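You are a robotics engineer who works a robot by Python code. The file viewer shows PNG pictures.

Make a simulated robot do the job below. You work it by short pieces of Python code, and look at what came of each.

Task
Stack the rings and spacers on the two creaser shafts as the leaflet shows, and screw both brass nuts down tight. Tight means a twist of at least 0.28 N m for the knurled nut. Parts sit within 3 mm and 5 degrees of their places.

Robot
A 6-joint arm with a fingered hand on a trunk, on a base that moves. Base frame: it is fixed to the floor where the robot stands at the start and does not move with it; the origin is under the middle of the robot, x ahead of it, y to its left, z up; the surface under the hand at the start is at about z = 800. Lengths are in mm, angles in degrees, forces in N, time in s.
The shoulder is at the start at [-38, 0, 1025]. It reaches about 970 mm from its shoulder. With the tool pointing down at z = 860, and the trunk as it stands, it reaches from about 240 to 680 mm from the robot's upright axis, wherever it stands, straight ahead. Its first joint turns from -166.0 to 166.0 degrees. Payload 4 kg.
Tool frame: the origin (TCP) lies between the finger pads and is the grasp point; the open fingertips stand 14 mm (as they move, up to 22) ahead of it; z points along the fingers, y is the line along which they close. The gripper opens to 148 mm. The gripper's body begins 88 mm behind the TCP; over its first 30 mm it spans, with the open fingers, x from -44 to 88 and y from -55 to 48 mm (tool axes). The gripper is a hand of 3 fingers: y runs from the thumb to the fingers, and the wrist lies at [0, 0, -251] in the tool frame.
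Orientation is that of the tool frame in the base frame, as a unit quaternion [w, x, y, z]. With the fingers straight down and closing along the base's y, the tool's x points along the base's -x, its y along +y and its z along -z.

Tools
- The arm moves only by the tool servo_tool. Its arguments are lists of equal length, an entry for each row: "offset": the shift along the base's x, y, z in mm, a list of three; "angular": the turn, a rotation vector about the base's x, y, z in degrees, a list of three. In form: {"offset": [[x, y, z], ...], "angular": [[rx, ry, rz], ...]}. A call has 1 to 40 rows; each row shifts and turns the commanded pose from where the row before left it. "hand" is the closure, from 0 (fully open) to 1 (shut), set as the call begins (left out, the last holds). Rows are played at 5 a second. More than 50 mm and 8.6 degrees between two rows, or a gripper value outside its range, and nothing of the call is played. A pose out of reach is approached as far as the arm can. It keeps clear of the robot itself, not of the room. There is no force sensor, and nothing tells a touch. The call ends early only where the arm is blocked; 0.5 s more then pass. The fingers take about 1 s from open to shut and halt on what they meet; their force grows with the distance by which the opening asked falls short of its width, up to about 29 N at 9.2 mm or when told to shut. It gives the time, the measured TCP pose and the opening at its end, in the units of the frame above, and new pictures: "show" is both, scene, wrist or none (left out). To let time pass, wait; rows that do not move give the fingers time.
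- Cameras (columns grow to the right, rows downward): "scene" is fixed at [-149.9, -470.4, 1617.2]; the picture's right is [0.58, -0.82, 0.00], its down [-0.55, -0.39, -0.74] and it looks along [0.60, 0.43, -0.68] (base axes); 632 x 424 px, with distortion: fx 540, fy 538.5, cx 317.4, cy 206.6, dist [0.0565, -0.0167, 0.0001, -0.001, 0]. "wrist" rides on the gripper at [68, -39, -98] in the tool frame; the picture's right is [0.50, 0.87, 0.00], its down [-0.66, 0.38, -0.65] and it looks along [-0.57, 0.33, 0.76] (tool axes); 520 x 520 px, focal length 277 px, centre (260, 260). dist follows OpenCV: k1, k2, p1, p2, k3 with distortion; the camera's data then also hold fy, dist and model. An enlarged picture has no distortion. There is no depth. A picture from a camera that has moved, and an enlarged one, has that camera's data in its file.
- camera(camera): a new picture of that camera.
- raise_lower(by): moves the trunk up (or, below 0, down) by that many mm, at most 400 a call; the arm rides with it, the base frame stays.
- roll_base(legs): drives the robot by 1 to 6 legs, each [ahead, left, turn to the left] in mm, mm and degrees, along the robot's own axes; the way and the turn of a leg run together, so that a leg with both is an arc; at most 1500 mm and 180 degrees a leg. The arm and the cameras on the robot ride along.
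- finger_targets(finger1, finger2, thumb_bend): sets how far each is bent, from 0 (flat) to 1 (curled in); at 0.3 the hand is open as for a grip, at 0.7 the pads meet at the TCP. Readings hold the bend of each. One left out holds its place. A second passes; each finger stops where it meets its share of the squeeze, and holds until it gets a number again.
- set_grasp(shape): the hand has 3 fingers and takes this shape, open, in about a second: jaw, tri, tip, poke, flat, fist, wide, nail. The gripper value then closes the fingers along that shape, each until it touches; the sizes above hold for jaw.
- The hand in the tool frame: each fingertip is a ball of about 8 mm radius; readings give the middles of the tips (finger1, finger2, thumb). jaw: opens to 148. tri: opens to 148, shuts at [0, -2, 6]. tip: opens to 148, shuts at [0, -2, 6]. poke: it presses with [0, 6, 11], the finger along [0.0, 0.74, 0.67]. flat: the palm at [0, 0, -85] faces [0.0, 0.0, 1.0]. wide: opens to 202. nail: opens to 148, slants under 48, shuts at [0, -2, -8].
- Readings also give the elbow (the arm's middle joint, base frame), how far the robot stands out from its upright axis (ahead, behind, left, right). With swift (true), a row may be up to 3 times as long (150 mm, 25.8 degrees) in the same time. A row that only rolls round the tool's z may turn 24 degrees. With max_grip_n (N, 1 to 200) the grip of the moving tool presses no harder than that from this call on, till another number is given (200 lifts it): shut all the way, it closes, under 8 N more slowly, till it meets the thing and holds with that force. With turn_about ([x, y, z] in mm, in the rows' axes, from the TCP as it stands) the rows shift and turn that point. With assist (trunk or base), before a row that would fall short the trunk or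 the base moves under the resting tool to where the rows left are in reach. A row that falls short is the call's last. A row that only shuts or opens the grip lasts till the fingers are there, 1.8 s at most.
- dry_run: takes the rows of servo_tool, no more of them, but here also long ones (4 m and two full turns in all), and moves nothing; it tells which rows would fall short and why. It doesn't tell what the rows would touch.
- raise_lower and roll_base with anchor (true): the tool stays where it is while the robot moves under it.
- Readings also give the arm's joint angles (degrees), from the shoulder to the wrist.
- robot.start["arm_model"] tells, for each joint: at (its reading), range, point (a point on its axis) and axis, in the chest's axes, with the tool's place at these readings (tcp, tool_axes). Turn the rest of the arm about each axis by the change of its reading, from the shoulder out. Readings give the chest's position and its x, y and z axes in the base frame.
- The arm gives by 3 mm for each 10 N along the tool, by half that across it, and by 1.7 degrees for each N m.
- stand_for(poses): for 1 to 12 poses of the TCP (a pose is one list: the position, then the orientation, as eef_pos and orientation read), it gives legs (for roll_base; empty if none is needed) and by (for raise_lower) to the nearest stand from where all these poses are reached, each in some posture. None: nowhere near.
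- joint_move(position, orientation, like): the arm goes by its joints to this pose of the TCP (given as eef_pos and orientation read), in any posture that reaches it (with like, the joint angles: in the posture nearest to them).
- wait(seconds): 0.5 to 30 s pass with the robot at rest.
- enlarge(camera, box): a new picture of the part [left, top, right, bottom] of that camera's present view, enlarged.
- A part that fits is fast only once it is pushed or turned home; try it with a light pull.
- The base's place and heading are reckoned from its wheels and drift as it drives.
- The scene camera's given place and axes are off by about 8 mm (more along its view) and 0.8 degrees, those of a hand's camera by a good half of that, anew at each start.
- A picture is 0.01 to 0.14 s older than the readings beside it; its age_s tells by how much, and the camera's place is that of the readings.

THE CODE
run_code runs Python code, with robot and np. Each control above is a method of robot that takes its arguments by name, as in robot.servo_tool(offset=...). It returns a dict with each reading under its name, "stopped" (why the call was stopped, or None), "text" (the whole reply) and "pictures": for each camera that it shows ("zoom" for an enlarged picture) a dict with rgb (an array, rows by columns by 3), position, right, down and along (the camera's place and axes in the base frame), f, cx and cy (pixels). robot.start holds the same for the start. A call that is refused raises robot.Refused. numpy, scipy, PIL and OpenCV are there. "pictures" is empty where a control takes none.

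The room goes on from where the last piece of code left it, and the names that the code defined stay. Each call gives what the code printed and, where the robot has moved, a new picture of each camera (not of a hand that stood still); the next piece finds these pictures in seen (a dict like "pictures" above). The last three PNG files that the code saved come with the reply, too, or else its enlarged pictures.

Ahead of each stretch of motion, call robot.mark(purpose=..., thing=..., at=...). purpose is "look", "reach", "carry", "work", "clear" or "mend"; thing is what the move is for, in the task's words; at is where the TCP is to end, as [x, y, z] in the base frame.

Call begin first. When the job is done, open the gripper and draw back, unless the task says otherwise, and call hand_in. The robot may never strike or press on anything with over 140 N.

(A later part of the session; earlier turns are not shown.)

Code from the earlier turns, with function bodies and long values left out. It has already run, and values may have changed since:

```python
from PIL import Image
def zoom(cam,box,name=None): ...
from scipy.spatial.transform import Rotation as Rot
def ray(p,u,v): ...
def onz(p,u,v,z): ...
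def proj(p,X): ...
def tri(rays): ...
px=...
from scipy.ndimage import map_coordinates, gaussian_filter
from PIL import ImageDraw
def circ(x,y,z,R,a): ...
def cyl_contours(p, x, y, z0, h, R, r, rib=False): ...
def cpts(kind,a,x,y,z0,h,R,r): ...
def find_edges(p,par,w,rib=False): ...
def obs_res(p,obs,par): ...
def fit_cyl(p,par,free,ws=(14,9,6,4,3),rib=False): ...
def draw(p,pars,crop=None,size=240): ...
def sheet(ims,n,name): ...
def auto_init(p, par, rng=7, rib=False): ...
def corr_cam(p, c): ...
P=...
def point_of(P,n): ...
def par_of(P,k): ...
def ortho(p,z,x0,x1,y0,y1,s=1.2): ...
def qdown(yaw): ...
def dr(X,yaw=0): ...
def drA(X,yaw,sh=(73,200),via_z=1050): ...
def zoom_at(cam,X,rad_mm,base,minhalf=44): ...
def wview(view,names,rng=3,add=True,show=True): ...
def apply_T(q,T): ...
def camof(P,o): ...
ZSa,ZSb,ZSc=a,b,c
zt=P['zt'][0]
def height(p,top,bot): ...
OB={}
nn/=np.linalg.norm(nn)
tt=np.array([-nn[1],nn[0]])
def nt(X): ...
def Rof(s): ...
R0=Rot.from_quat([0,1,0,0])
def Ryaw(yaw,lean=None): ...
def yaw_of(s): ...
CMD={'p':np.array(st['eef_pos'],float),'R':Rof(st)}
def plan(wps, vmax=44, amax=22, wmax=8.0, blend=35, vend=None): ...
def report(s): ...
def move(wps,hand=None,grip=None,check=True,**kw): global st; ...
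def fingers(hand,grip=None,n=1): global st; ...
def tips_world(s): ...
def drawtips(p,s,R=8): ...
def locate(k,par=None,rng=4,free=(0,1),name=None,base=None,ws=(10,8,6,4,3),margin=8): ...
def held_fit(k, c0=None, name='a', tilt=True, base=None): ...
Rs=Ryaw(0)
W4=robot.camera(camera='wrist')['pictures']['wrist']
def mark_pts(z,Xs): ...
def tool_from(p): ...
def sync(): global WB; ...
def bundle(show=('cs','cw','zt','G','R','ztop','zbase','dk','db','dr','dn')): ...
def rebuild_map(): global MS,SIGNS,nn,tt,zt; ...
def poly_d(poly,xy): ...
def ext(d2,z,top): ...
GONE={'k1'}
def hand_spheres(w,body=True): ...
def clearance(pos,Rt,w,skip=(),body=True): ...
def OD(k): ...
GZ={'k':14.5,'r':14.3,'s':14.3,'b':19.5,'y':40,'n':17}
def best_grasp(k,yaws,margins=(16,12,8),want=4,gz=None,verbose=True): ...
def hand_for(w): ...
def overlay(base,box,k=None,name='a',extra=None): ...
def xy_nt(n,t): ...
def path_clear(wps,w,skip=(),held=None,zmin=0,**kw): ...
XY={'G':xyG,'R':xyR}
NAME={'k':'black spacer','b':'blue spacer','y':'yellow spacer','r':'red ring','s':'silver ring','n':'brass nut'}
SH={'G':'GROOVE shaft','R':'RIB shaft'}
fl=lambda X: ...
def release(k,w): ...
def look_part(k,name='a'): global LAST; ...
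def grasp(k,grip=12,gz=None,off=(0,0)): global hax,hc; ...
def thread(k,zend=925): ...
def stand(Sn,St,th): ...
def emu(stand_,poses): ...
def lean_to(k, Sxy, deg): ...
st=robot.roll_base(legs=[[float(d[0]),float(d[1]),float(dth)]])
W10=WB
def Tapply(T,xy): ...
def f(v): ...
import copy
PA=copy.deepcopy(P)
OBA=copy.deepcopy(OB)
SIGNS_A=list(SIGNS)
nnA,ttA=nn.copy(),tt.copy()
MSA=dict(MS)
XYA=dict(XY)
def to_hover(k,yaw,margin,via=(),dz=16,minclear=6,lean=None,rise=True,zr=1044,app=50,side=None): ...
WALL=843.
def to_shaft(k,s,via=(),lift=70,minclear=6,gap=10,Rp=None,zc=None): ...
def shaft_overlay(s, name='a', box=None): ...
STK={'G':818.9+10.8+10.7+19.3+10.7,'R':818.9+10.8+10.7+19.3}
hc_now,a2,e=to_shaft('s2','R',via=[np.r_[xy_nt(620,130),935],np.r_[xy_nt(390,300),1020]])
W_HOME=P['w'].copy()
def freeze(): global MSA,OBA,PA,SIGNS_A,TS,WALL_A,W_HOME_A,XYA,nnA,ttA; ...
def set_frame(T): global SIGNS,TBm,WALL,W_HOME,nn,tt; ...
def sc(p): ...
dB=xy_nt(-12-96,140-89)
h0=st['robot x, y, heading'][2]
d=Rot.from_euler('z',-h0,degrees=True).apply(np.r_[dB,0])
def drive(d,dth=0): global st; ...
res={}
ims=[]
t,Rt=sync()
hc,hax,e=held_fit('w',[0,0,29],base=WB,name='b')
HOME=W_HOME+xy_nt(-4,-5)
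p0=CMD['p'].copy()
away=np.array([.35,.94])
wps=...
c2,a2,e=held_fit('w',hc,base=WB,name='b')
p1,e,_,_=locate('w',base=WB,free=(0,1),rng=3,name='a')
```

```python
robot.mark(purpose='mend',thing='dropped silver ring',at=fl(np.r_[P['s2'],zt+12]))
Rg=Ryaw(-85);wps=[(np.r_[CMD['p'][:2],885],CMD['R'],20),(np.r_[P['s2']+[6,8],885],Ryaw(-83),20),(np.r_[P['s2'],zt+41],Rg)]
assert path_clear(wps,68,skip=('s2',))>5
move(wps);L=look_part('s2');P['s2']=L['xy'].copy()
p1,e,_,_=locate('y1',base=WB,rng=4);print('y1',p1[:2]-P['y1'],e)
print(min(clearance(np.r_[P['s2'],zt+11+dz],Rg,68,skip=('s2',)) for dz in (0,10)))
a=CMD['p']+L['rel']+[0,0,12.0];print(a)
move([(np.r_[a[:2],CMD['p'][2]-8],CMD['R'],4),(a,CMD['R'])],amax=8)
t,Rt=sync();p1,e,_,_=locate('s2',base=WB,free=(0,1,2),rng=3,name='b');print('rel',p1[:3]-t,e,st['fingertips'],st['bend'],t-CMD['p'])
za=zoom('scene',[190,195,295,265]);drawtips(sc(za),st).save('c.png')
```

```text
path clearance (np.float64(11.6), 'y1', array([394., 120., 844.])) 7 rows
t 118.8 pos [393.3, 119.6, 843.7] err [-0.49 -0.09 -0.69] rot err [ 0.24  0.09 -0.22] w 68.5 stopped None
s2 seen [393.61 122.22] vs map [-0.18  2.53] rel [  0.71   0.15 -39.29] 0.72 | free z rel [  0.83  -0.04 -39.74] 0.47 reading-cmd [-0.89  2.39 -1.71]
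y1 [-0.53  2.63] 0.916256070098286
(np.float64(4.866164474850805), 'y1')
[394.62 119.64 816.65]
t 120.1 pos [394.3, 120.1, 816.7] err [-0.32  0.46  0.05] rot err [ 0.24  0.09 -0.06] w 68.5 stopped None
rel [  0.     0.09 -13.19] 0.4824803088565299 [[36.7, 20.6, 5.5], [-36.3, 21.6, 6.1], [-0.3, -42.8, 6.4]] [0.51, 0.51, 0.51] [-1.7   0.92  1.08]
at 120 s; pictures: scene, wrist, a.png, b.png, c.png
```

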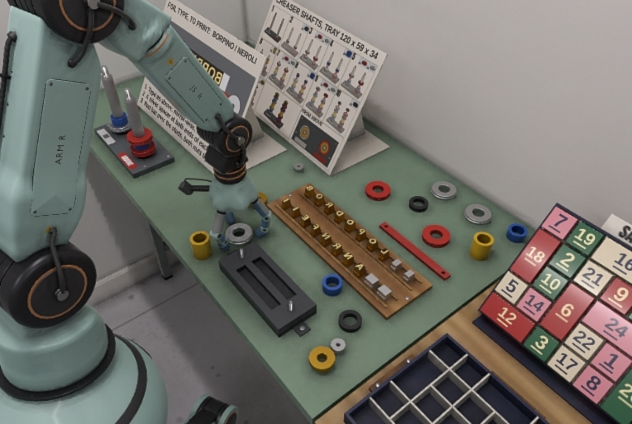

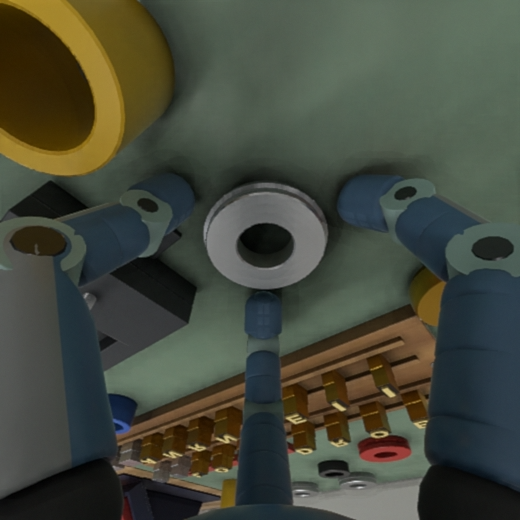

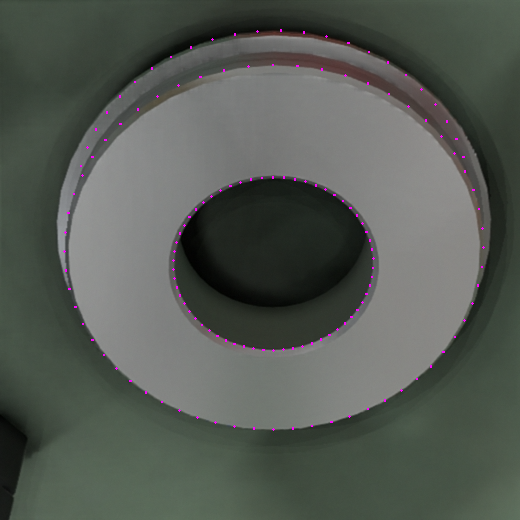

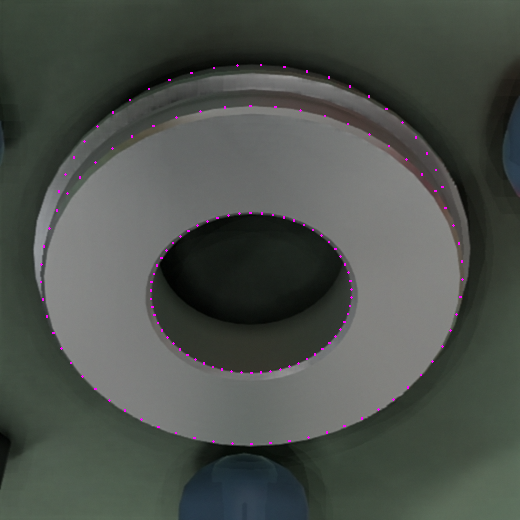

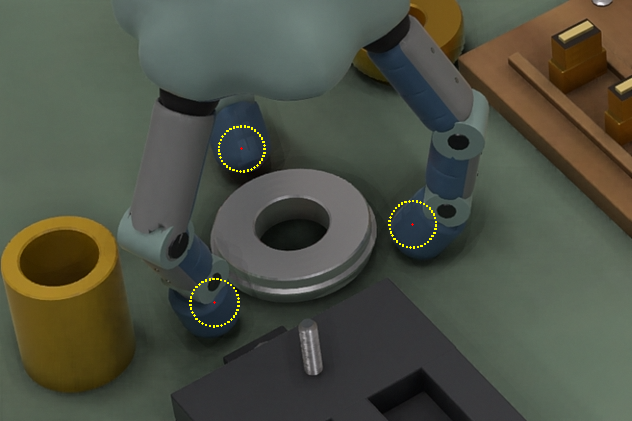

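```python
fingers(1.0,grip=16);GONE.add('s2');sync();hc,hax,e=held_fit('s2',[0,0,13],base=WB,name='b')
BOX=[195,170,335,310];i0=zoom('wrist',BOX)
robot.mark(purpose='carry',thing='silver ring to the RIB shaft',at=fl(np.r_[XY['R'],925]))
move([(CMD['p']+[2,4,40],CMD['R'])],vmax=10,amax=4)
sync();c2,a2,e=held_fit('s2',hc,base=WB,name=None);i1=zoom('wrist',BOX);print(st['fingertips'])
sheet([Image.fromarray(i['rgb']) for i in (i0,i1)],2,'a')
```

```text
t 121.5 pos [393.2, 121.4, 816.6] err [-1.42  1.76 -0.05] rot err [ 0.24  0.09 -0.06] w 49.5 stopped None
[[29.4, 16.4, 6.3], [-27.7, 17.1, 5.3], [-0.2, -31.0, 6.2]] [0.56, 0.57, 0.57]
held s2 bottom(tool) [ 0.32  1.08 13.02] tilt [ 0.33 -0.99] res 0.4
t 123.1 pos [396.6, 125.5, 855.9] err [-0.02  1.86 -0.75] rot err [ 0.24  0.09 -0.06] w 49.5 stopped None
held s2 bottom(tool) [-0.05  1.   13.15] tilt [ 0.29 -1.03] res 0.32
[[28.8, 16.8, 6.0], [-27.6, 15.8, 6.4], [-0.4, -32.2, 6.8]]
at 123 s; pictures: scene, wrist, b.png, a.png
```

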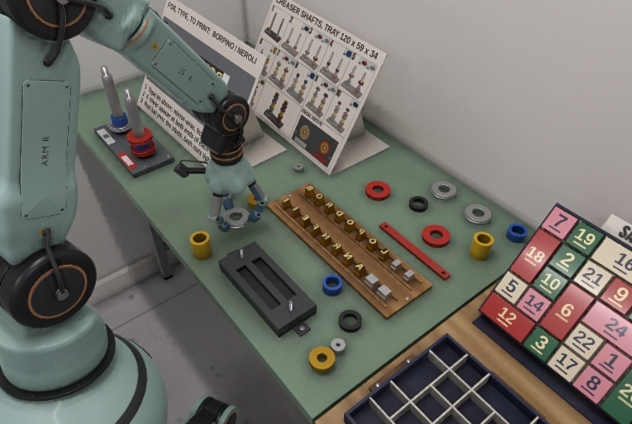

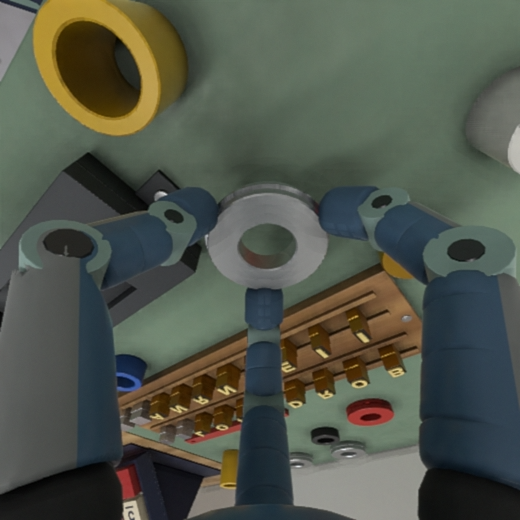

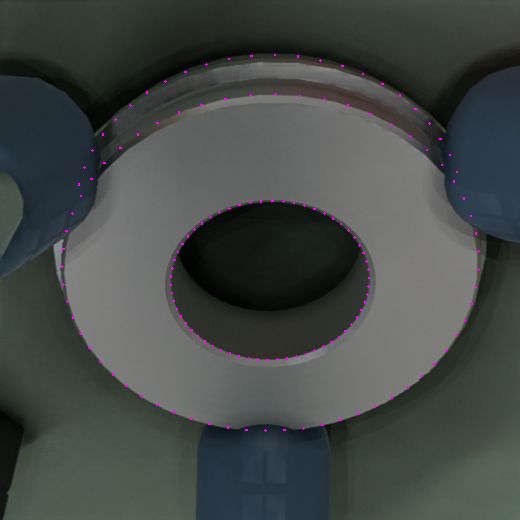

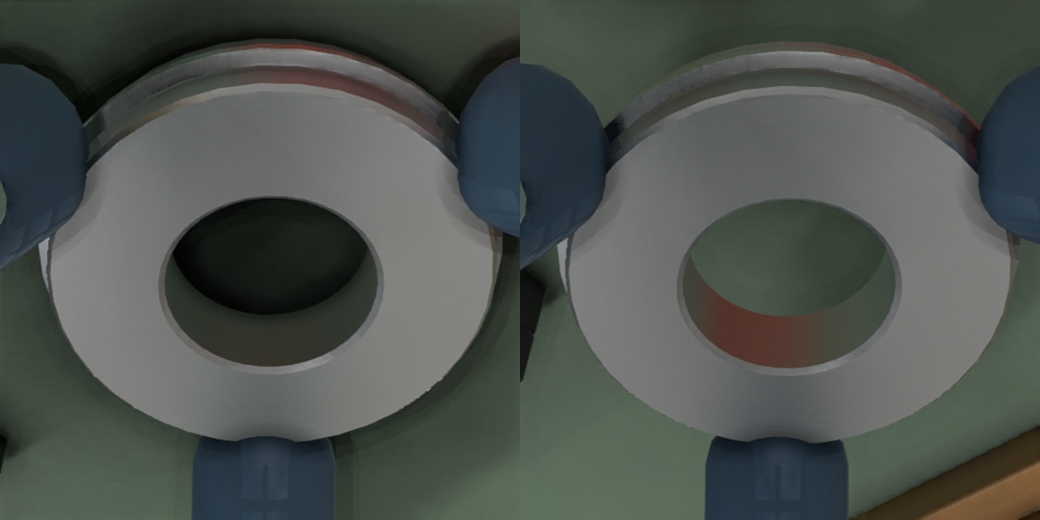

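```python
hc=c2;hax=np.array([0,0,1.])
def to_shaft(k,s,via=(),lift=70,minclear=6,gap=11,Rp=None,zc=None,vmax=32,amax=10):
    hb=hc[2];robot.mark(purpose='carry',thing=NAME[k[0]]+' to the '+SH[s],at=fl(np.r_[XY[s],925]))
    ax=-hax if hax[2]<0 else hax
    Rp=Rs if Rp is None else Rp
    v=np.cross(Rp.apply(ax),[0,0,-1]);tilt=np.degrees(np.arcsin(np.linalg.norm(v)))
    if tilt>1.6: Rp=Rot.from_rotvec(v/np.linalg.norm(v)*np.radians(tilt))*Rp;print('tilt comp',tilt)
    o=Rp.apply(hc);xy=XY[s]-o[:2];zh=P['ztop'][0]+gap-o[2];zc=zc or P['ztop'][0]+max(hb,14)+27
    cur_=CMD['p'];pr=xy_nt(nt(P['G'])[0]-2,nt(P['G'])[1]-80)
    wps=([[np.r_[cur_[:2],cur_[2]+lift],None,45]] if lift else [])+[[np.array(v,float),None,100] for v in via]+[[np.r_[pr,zc],None,45],[np.r_[xy,zc+1],None,14],[np.r_[xy,zh],None]]
    L=np.cumsum([np.linalg.norm(b[0]-a) for a,b in zip([cur_]+[w_[0] for w_ in wps],wps)]);L0=L[0] if lift else 0
    for w_,l in zip(wps,L):
        a=np.clip((l-L0)/(L[-2]-L0),0,1);w_[1]=Rot.from_rotvec((Rp*CMD['R'].inv()).as_rotvec()*a)*CMD['R']
    wps=[tuple(w_) for w_ in wps];kw=dict(vmax=vmax,amax=amax,wmax=6.5)
    assert path_clear(wps,st['gripper_width'],held=(hb,OD(k)/2),zmin=cur_[2]+(30 if lift else 0),**kw)>minclear
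    move(wps,**kw)
    assert st['gripper_width']>25,'part lost'
    t,Rt=sync();c2,a2,e=held_fit(k,hc,base=WB,name='b');print('reading-cmd',t-CMD['p'],'slip',c2-hc)
    return c2,a2,e
def shaft_overlay(s,name='a',box=None):
    t,Rt=tool_from(WB);C=t+Rt.apply(hc_now);z=zoom('wrist',box or [180,85,350,255]);zt_=P['ztop'][0]
    a=np.linspace(0,2*np.pi,48,endpoint=False)
    X=np.vstack([circ(C[0],C[1],zt_,4.9,a),circ(C[0],C[1],zt_-4.2,7.5,a),circ(C[0],C[1],STK[s],12.8,a)])
    mark_pts(z,X).resize((900,900),Image.LANCZOS).save(name+'.png')
hc_now,a2,e=to_shaft('s2','R',lift=0,via=[np.r_[xy_nt(325,340),950]])
shaft_overlay('R')
```

```text
path clearance (np.float64(22.5), 'y1', array([397., 126., 859.])) 20 rows
t 127.6 pos [491.5, 595.9, 1020.2] err [0.16 2.85 0.46] rot err [-0.23  0.23  0.  ] w 49.5 stopped None
held s2 bottom(tool) [ 0.26  0.6  12.47] tilt [ 0.05 -0.07] res 0.4
reading-cmd [-0.63  1.72 -0.62] slip [ 0.31 -0.41 -0.68]
at 128 s; pictures: scene, wrist, b.png, a.png
```

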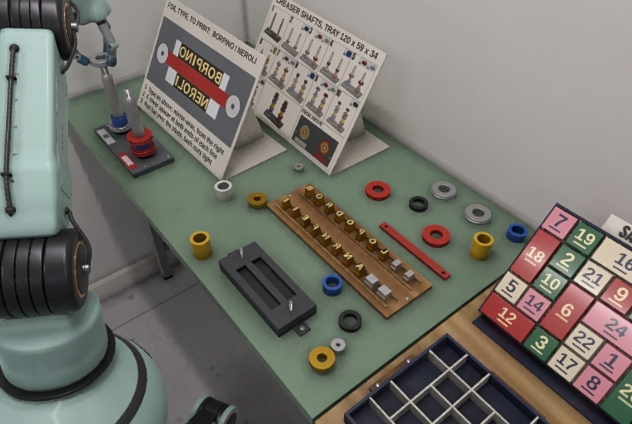

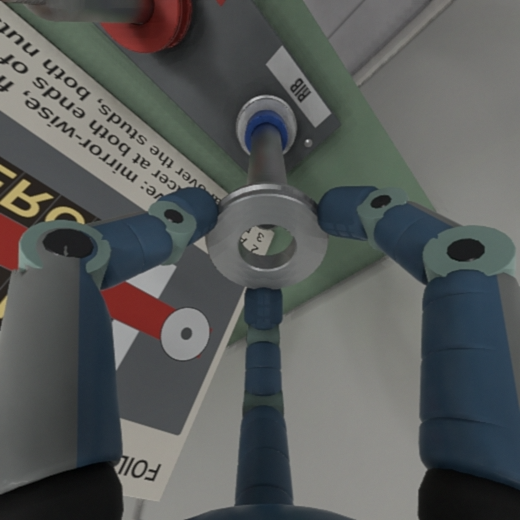

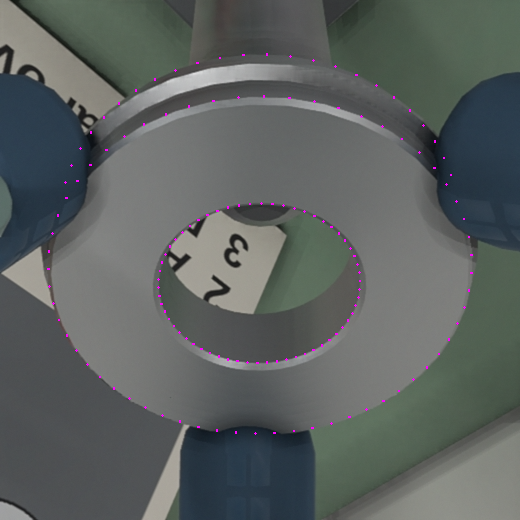

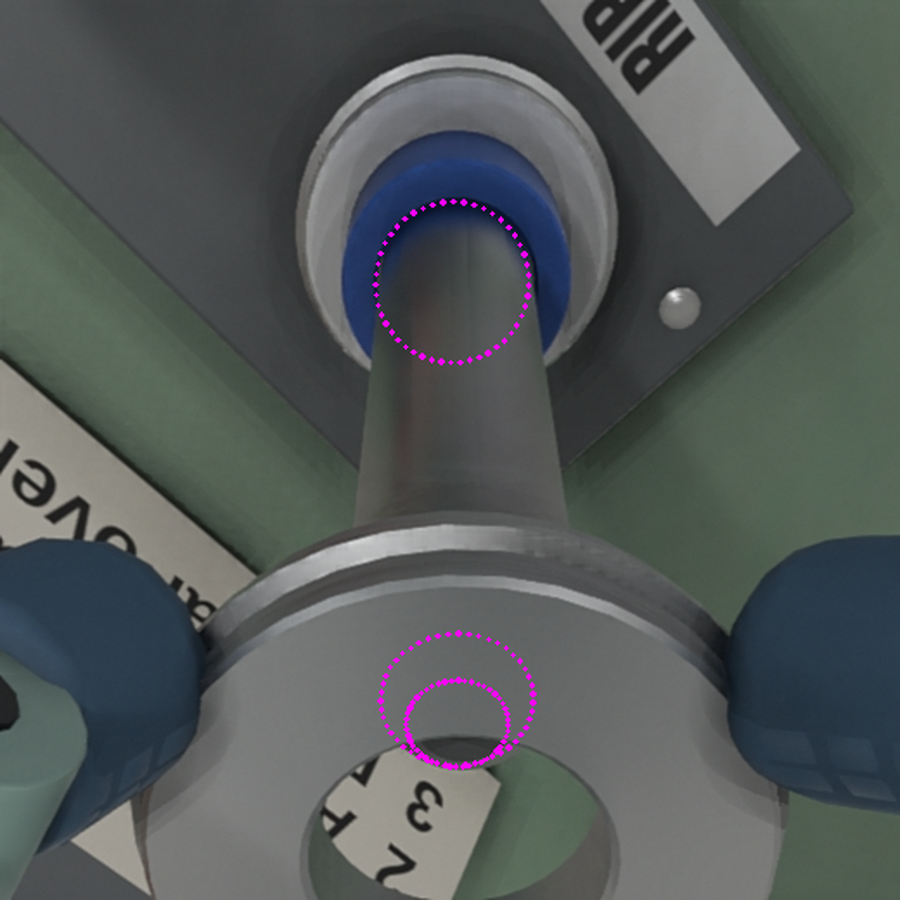

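```python
def thread(k,zend=925,adj=(0,0)):
    xy=CMD['p'][:2]+adj
    move([(np.r_[xy,CMD['p'][2]-14],CMD['R'],5),(np.r_[xy,zend],CMD['R'])],vmax=18,amax=7)
    t,Rt=sync();print('reading-cmd',t-CMD['p']);return held_fit(k,hc,name='b',base=WB)
hc=hc_now
XY['R']=XY['R']+[-.2,1.0];XY['G']=XY['G']+[-.2,1.0]
c2,a2,e=thread('s2',adj=(-.2,1.0));assert st['gripper_width']>40
release('s2',66)
Sxy=np.array(st['chest position'][:2])+30*np.array(st['chest axes'][0][:2]);print(np.linalg.norm(P['y1']-Sxy))
print([(yaw,'%.0f%s'%min(clearance(np.r_[P['y1'],zt+37+dz],Ryaw(yaw),54,skip=('y1',)) for dz in (0,10))) for yaw in range(-90,1,10)])
GZ['y']=36
to_hover('y1',-20,16,via=[np.r_[xy_nt(300,440),1030]],dz=12,app=45)
za=zoom('scene',[70,90,175,180],'c')
```

```text
t 129.4 pos [489.9, 595.1, 925.2] err [-1.24  1.05  0.2 ] rot err [-0.23  0.23  0.  ] w 49.5 stopped None
reading-cmd [-1.54  0.54 -0.42]
held s2 bottom(tool) [ 1.48 -0.38 11.04] tilt [-0.67  1.4 ] res 0.5
t 130.4 pos [490.0, 595.1, 925.4] err [-1.14  1.05  0.4 ] rot err [-0.23  0.11  0.  ] w 67.1 stopped None
[[35.3, 19.5, 6.2], [-36.3, 19.8, 5.8], [0.4, -40.8, 5.9]] [0.52, 0.52, 0.52]
287.7569039359452
[(-90, '21tab2'), (-80, '22tab2'), (-70, '24tab2'), (-60, '27tab2'), (-50, '27holder'), (-40, '22holder'), (-30, '18holder'), (-20, '15holder'), (-10, '15holder'), (0, '15holder')]
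path clearance (np.float64(25.7), 'R', array([ 484.,  572., 1038.])) 17 rows
t 134.3 pos [314.3, 146.5, 874.2] err [-1.2   0.95  0.03] rot err [ 0.    0.   -0.04] w 54.3 stopped None
y1 seen [315.28 146.58] vs map [-0.22  1.03] rel [ -0.34  -0.06 -70.75] 0.48 | free z rel [ -0.15  -0.03 -71.11] 0.26 reading-cmd [ 0.12  1.09 -0.02]
at 134 s; pictures: scene, wrist, b.png, a.png, c.png
```

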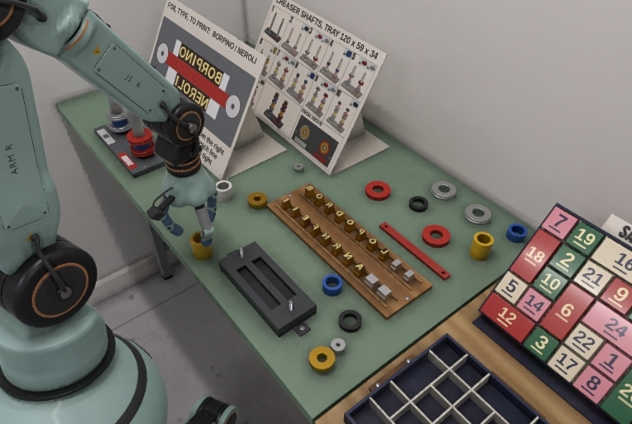

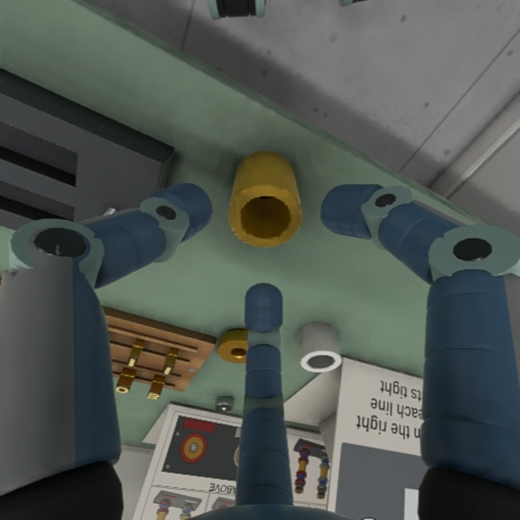

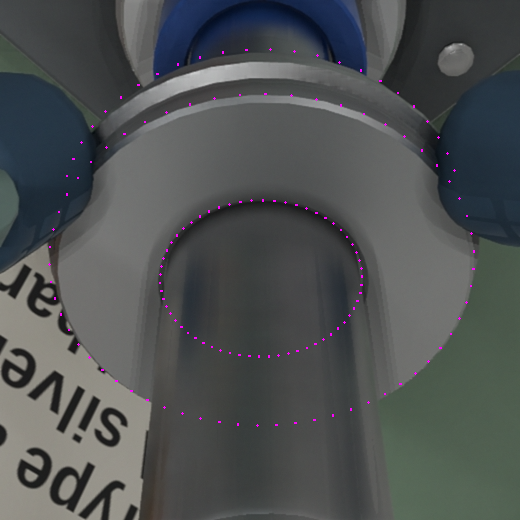

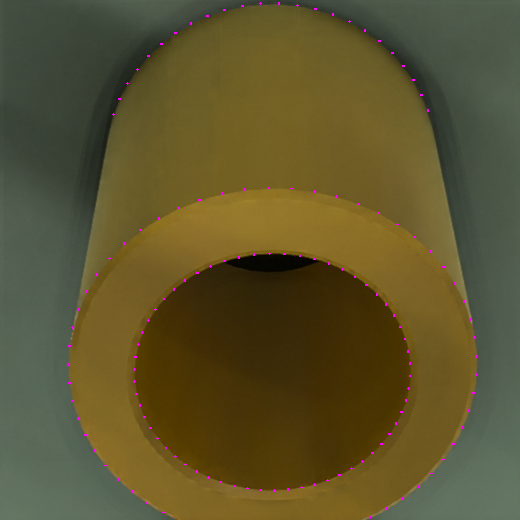

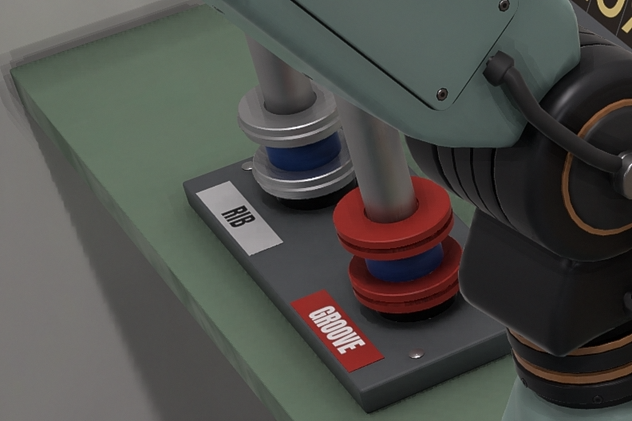

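```python
STK['R']+=10.7
grasp('y1',gz=39,grip=16)
hc_now,a2,e=to_shaft('y1','R',lift=60,via=[np.r_[xy_nt(300,350),985]],zc=995.6+39+22)
shaft_overlay('R')
```

```text
grasp at [315.32 145.95 842.19] a-b [ 0.07 -1.06 -0.34]
t 135.4 pos [314.8, 147.2, 842.7] err [-0.52  1.25  0.51] rot err [-0.13 -0.09 -0.04] w 54.3 stopped None
t 136.7 pos [314.8, 147.3, 842.4] err [-0.52  1.35  0.21] rot err [-0.13 -0.09 -0.04] w 32.1 stopped None
[[20.7, 11.6, 6.3], [-22.0, 13.2, 5.7], [-0.1, -23.3, 6.4]] [0.61, 0.61, 0.62]
held y1 bottom(tool) [-0.32  0.99 39.14] tilt [0.07 0.06] res 0.22
path clearance (21.6, 'held-G', array([ 448.,  451., 1057.])) 21 rows
t 141.3 pos [490.0, 595.3, 1044.9] err [-0.86  1.24 -0.83] rot err [-0.23  0.11  0.23] w 30.9 stopped None
held y1 bottom(tool) [ 0.54  2.3  38.58] tilt [0.32 0.86] res 0.26
reading-cmd [ 0.66  0.95 -1.51] slip [ 0.86  1.31 -0.56]
at 141 s; pictures: scene, wrist, b.png, a.png
```

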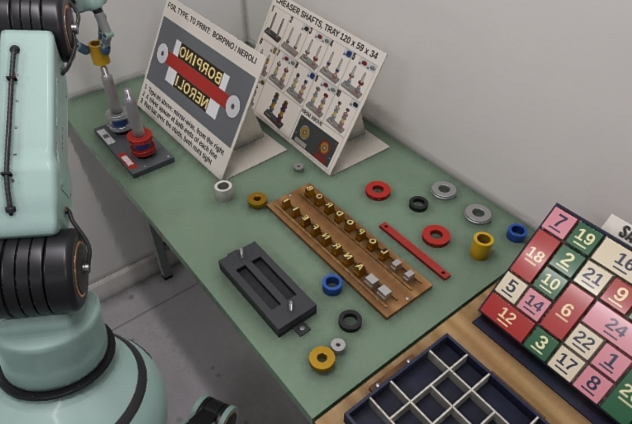

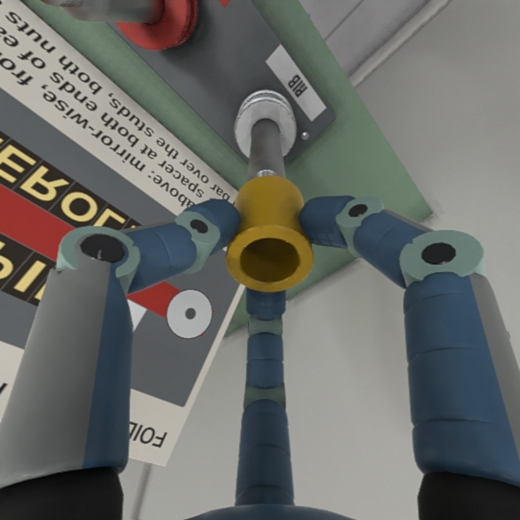

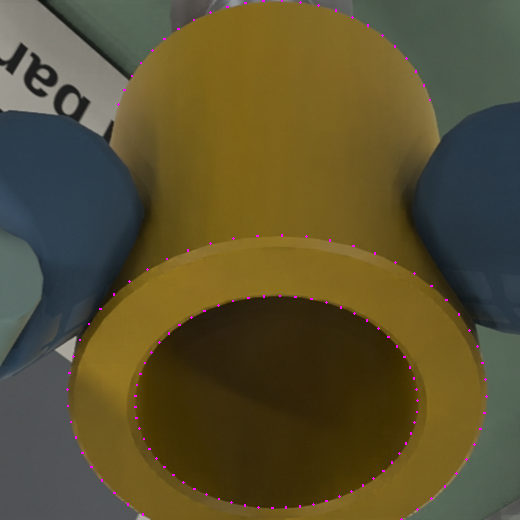

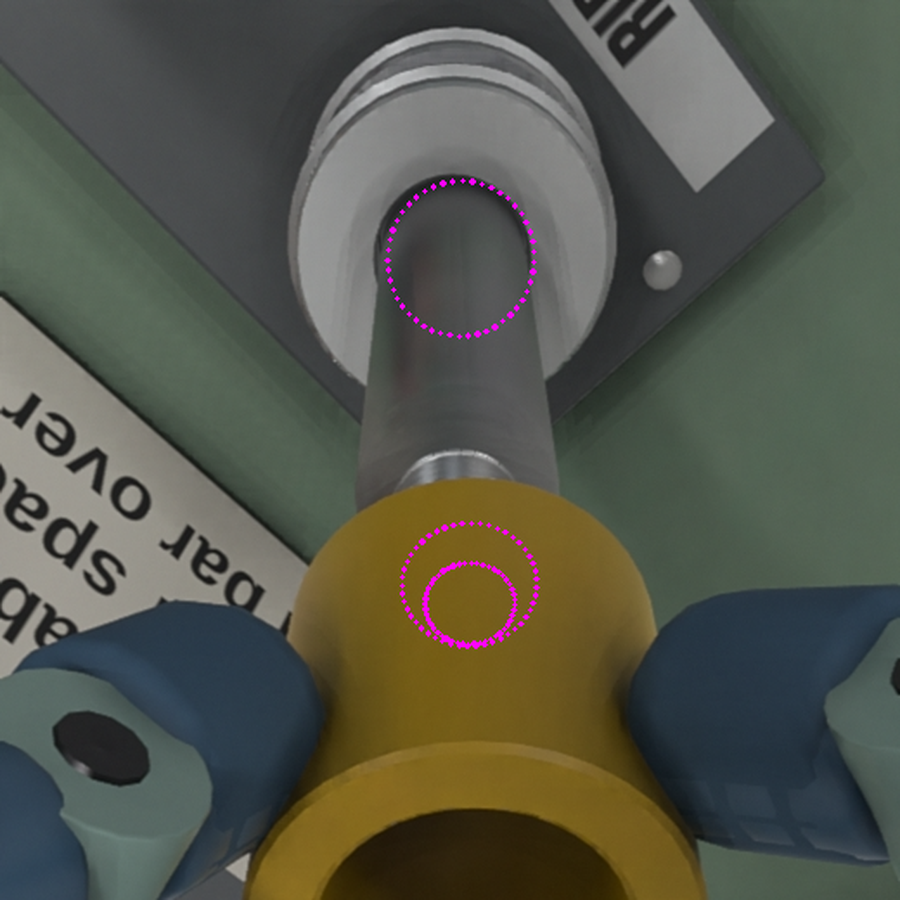

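```python
hc=hc_now
c2,a2,e=thread('y1',zend=923,adj=(-.2,-1.3));assert st['gripper_width']>25
release('y1',54);STK['R']+=44.9
sync();Image.fromarray(WB['rgb']).save('a.png')
for k in ['y2','r3','s3','b3','b4','r4','s4','k3','k4']:
    print(k,nt(P[k]).round(),[(yaw,'%.0f%s'%min(clearance(np.r_[P[k],zt+{'y':39,'b':19}.get(k[0],13)+dz],Ryaw(yaw),OD(k)+12,skip=(k,)) for dz in (0,10))) for yaw in range(-120,21,10)])
```

```text
t 143.6 pos [491.1, 594.0, 922.6] err [ 0.44  1.24 -0.4 ] rot err [-0.23  0.11  0.11] w 30.9 stopped None
reading-cmd [-1.3   1.9  -0.47]
held y1 bottom(tool) [ 0.49  2.41 38.6 ] tilt [0.45 0.3 ] res 0.57
t 144.5 pos [491.2, 594.0, 923.1] err [0.54 1.24 0.1 ] rot err [-0.23  0.11  0.11] w 55.0 stopped None
[[31.2, 18.4, 6.2], [-29.9, 18.5, 6.1], [-0.3, -35.2, 6.0]] [0.55, 0.55, 0.55]
y2 [ 696. -115.] [(-120, '28sign2'), (-110, '32sign2'), (-100, '37sign2'), (-90, '35r4'), (-80, '32r4'), (-70, '30r4'), (-60, '29r4'), (-50, '29r4'), (-40, '30r4'), (-30, '27sign2'), (-20, '26sign2'), (-10, '26sign2'), (0, '25sign2'), (10, '12sign2'), (20, '1sign2')]
r3 [665. 148.] [(-120, '17k4'), (-110, '16k4'), (-100, '18k4'), (-90, '23k4'), (-80, '29k4'), (-70, '36sign1'), (-60, '39sign1'), (-50, '44bar'), (-40, '42k4'), (-30, '34k4'), (-20, '26k4'), (-10, '20k4'), (0, '17k4'), (10, '16k4'), (20, '18k4')]
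s3 [782.  56.] [(-120, '4k4'), (-110, '3k4'), (-100, '3k4'), (-90, '5wall'), (-80, '-1wall'), (-70, '-7wall'), (-60, '-10wall'), (-50, '-12wall'), (-40, '-12wall'), (-30, '-10wall'), (-20, '-6wall'), (-10, '-0wall'), (0, '4k4'), (10, '3k4'), (20, '3k4')]
b3 [409.  -5.] [(-120, '-3tray'), (-110, '1tray'), (-100, '0tray'), (-90, '-4tray'), (-80, '-6tray'), (-70, '-6tray'), (-60, '-7type'), (-50, '-8type'), (-40, '-8type'), (-30, '-7type'), (-20, '-6tray'), (-10, '-6tray'), (0, '-3tray'), (10, '1tray'), (20, '0tray')]
b4 [ 793. -130.] [(-120, '-5wall'), (-110, '-5wall'), (-100, '-5wall'), (-90, '-5wall'), (-80, '-8wall'), (-70, '-13wall'), (-60, '-16wall'), (-50, '-18wall'), (-40, '-18wall'), (-30, '-16wall'), (-20, '-12wall'), (-10, '-7wall'), (0, '-5wall'), (10, '-11sign2'), (20, '-10sign2')]
r4 [661. -31.] [(-120, '4y2'), (-110, '3y2'), (-100, '4bar'), (-90, '5bar'), (-80, '7bar'), (-70, '10bar'), (-60, '15bar'), (-50, '21bar'), (-40, '19bar'), (-30, '14bar'), (-20, '10bar'), (-10, '6bar'), (0, '4y2'), (10, '3y2'), (20, '4bar')]
s4 [780. -42.] [(-120, '8wall'), (-110, '8wall'), (-100, '8wall'), (-90, '7wall'), (-80, '0wall'), (-70, '-5wall'), (-60, '-8wall'), (-50, '-10wall'), (-40, '-10wall'), (-30, '-8wall'), (-20, '-4wall'), (-10, '2wall'), (0, '8wall'), (10, '8wall'), (20, '8wall')]
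k3 [383. -84.] [(-120, '14m2'), (-110, '7m2'), (-100, '2m2'), (-90, '-2m2'), (-80, '-2m2'), (-70, '-2m2'), (-60, '1m2'), (-50, '5tray'), (-40, '5tray'), (-30, '6tray'), (-20, '8tray'), (-10, '11tray'), (0, '14m2'), (10, '7m2'), (20, '2m2')]
k4 [704.  60.] [(-120, '21s3'), (-110, '27s3'), (-100, '22s3'), (-90, '16s3'), (-80, '10s3'), (-70, '5s3'), (-60, '3s3'), (-50, '2s3'), (-40, '2s3'), (-30, '4s3'), (-20, '9s3'), (-10, '14s3'), (0, '21s3'), (10, '27s3'), (20, '22s3')]
at 145 s; pictures: scene, wrist, b.png, a.png
```

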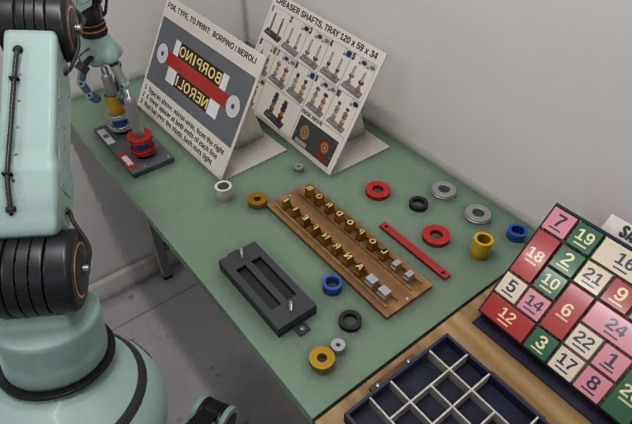

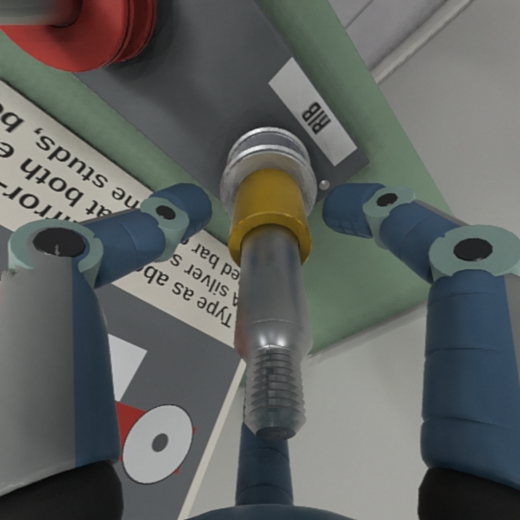

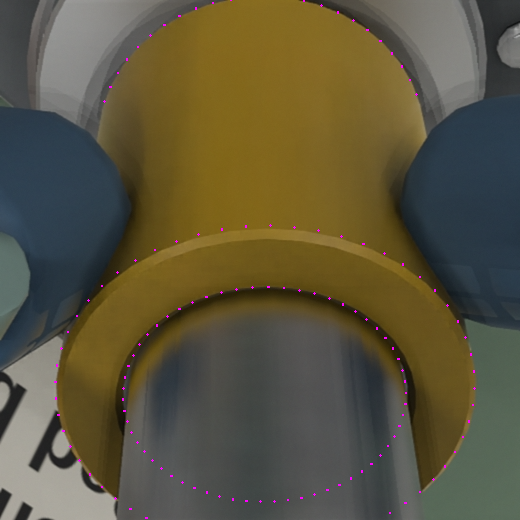

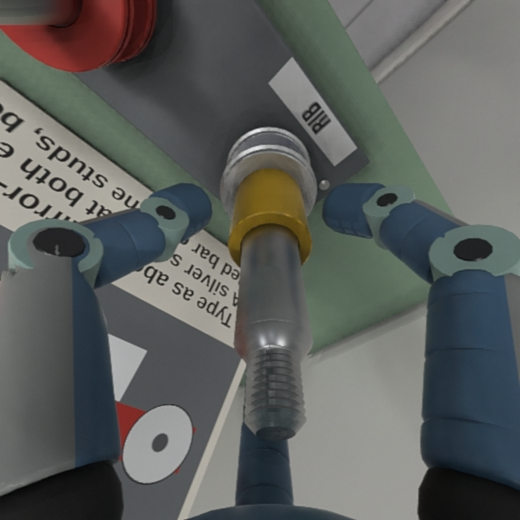

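```python
dB=xy_nt(96+11.3,89-140.4)
robot.mark(purpose='reach',thing='second yellow spacer',at=fl(np.r_[P['y2'],zt+39]))
wps=[(np.r_[CMD['p'][:2],1044],CMD['R'],30),(np.r_[xy_nt(300,520),1044],Ryaw(-2),70),(np.r_[xy_nt(400,220),1010],Ryaw(-12),100),(np.r_[P['y2']-dB,925],Ryaw(-22))]
assert path_clear(wps,55)>8
move(wps)
t,Rt=sync();q=corr_cam(WB,P['cw'])
im=Image.fromarray(WB['rgb']).resize((1040,1040),Image.LANCZOS);d=ImageDraw.Draw(im)
nb,ntop,ztp,nf,t0,t1=SIGNS[2]
for a_,b_ in [((nb,zt),(ntop,ztp)),((ntop,ztp),(nf,zt))]:
    X=np.array([np.r_[xy_nt(n_,t1),z_] for n_,z_ in np.linspace(a_,b_,40)]);X=X[(X-q['position'])@q['along']>20]
    for u,v in proj(q,X)*2: d.ellipse([u-2,v-2,u+2,v+2],fill=(0,255,255))
im.save('a.png')
```

```text
path clearance (np.float64(19.5), 'R', array([ 487.,  581., 1032.])) 24 rows
t 149.8 pos [545.9, -224.1, 923.8] err [-1.99 -0.25 -1.2 ] rot err [ 0.16  0.2  -0.01] w 55.2 stopped None
at 150 s; pictures: scene, wrist, a.png
```

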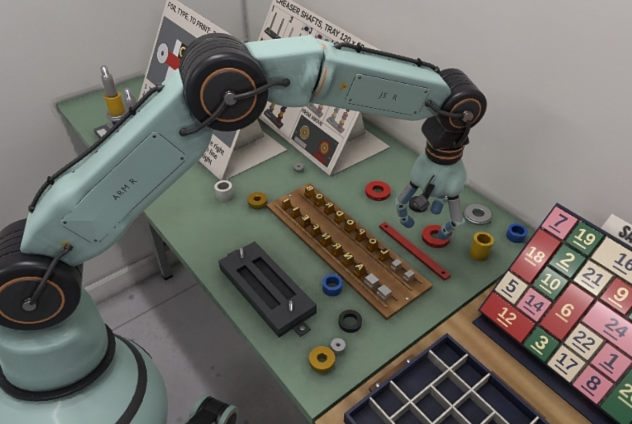

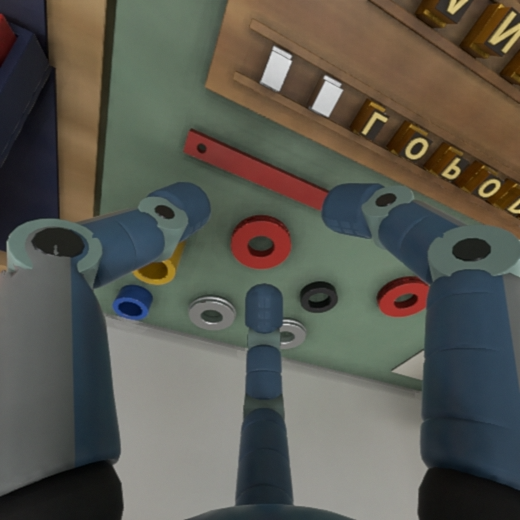

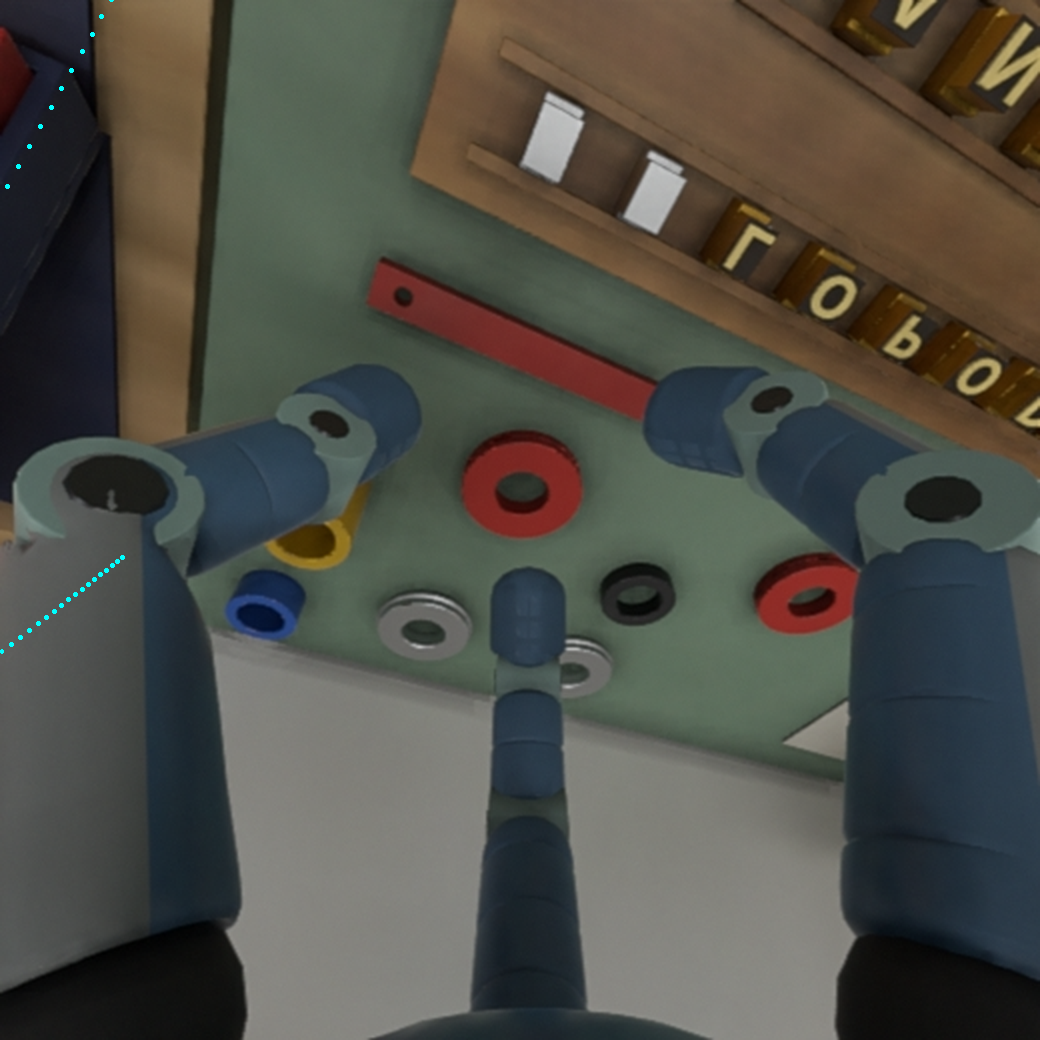

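```python
m0={}
for k in ['r4','k4','s4','b4','r3']:
    p1,e,_,_=locate(k,base=WB,rng=7);m0[k]=p1[:2];print(k,p1[:2]-P[k],round(e,2))
h0=st['robot x, y, heading'][2];d=Rot.from_euler('z',-h0,degrees=True).apply(np.r_[dB,0])
drive(d)
m1={};ims=[]
for k in ['y2','r4','s4','b4','k4']:
    try:
        p1,e,_,_=locate(k,base=WB,rng=7,name='t');m1[k]=p1[:2];print(k,p1[:2]-P[k],round(e,2));ims.append(Image.open('t.png').resize((350,350)))
    except Exception as ex: print(k,'not seen')
sheet(ims,len(ims),'a')
```

```text
r4 [ 1.31 -0.8 ] 0.19
k4 [ 0.92 -0.63] 0.34
s4 [ 1.38 -0.25] 0.38
b4 [ 1.91 -0.3 ] 0.4
r3 [ 0.41 -0.54] 0.23
[150.9, 70.3, 15.9] [636.5, -300.3, 924.4] None
[ 635.79 -300.69  924.99] [  0.07   0.19 -22.13] shoulder [96.78 88.79]
y2 [ 1.92 -0.72] 0.22
r4 [ 1.26 -0.81] 0.17
s4 [ 1.43 -0.33] 0.28
b4 [ 2.03 -0.37] 0.19
k4 [-6.57  2.48] 1.2
at 152 s; pictures: scene, wrist, t.png, a.png
```

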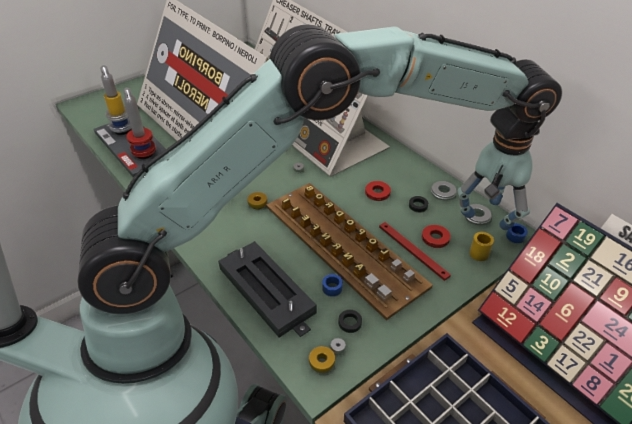

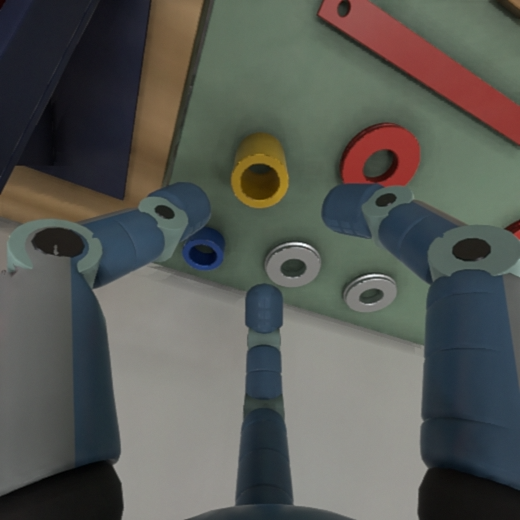

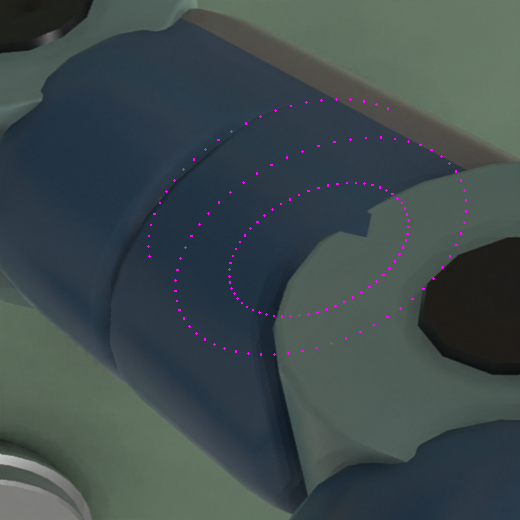

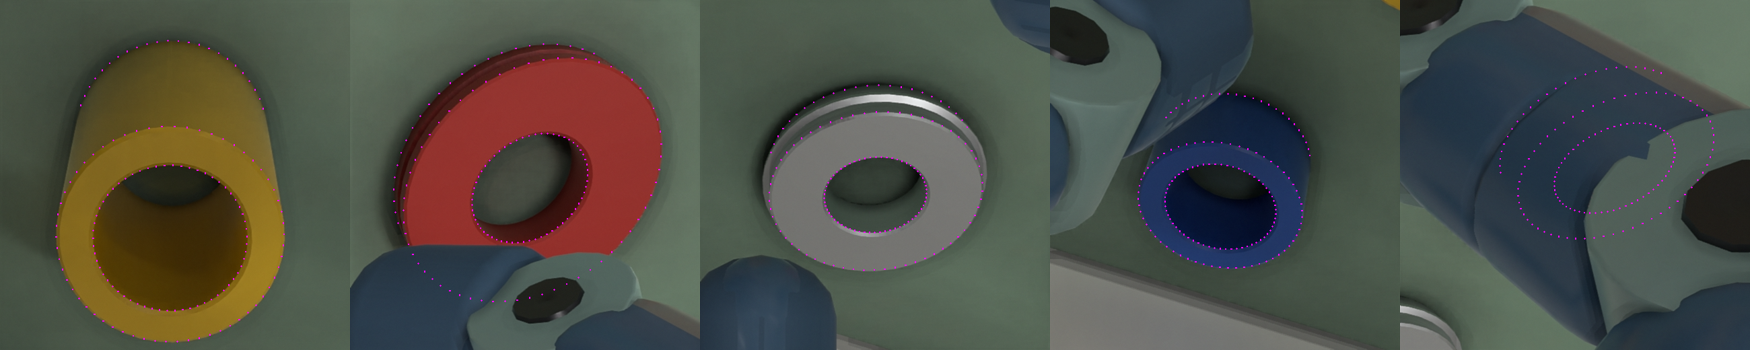

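```python
for k in m0: P[k]=m0[k]
P['y2']=m1['y2'];P['s3']=P['s3']+[1.2,-.3]
q=corr_cam(WB,P['cw']);print([nt(onz(q,*uv,zt)) for uv in [(165,266),(330,318),(420,346)]])
def darkcol(p,rows,c0,c1):
    g=gaussian_filter(p['rgb'].astype(float).mean(2),1.2);return [(c0+int(np.argmin(g[r,c0:c1])),r) for r in rows]
a4=darkcol(W4,[470,490,510],175,215);a10=darkcol(W10,[465,485,505],95,145);aS=darkcol(ZSc,[10,40,70],465,495);print(a4,a10,aS)
def hray(p,uv): o,d=ray(p,*uv);d=np.r_[d[:2],0];return np.r_[o[:2],0],d/np.linalg.norm(d)
def inB(q):
    for T in TS[:1]: q=apply_T(q,T)
    return q
R_=[hray(inB(corr_cam(W4,P['cw'])),u) for u in a4]+[hray(corr_cam(W10,P['cw']),u) for u in a10]+[hray(sc(ZSc),u) for u in aS]
X,e=tri(R_);print('corner',nt(X),np.round(e,1))
robot.mark(purpose='reach',thing='second yellow spacer',at=fl(np.r_[P['y2'],zt+39]))
move([(np.r_[P['y2'],885],CMD['R'],12),(np.r_[P['y2'],zt+39],CMD['R'])],amax=12)
t,Rt=sync();p1,e,_,_=locate('y2',base=WB,free=(0,1,2),rng=3,name='a');print('rel',p1[:3]-t,e)
assert np.linalg.norm((p1[:3]-t)[:2])<3
fingers(1.0,grip=16);GONE.add('y2');sync();hc,hax,e=held_fit('y2',[0,0,39],base=WB,name='b')
```

```text
[array([ 842.79, -160.25]), array([844.46,  46.09]), array([844.98, 194.34])]
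[(198, 470), (195, 490), (214, 510)] [(95, 465), (95, 485), (98, 505)] [(478, 10), (480, 40), (483, 70)]
corner [810.93 907.82] [20.  19.8 58.8 43.8 31.6 15.6  3.3  2.3  2.6]
t 152.9 pos [639.0, -302.6, 841.5] err [ 0.24  0.98 -0.89] rot err [0.13 0.09 0.11] w 55.2 stopped None
rel [  0.95   0.17 -38.19] 0.2812842642776775
t 154.2 pos [638.9, -302.6, 841.7] err [ 0.14  0.98 -0.69] rot err [0.13 0.09 0.11] w 35.0 stopped None
[[20.5, 11.6, 5.2], [-22.1, 13.4, 5.7], [-0.5, -24.0, 4.6]] [0.62, 0.61, 0.61]
held y2 bottom(tool) [-0.67  0.84 38.2 ] tilt [0.35 0.14] res 0.25
at 154 s; pictures: scene, wrist, a.png, b.png
```

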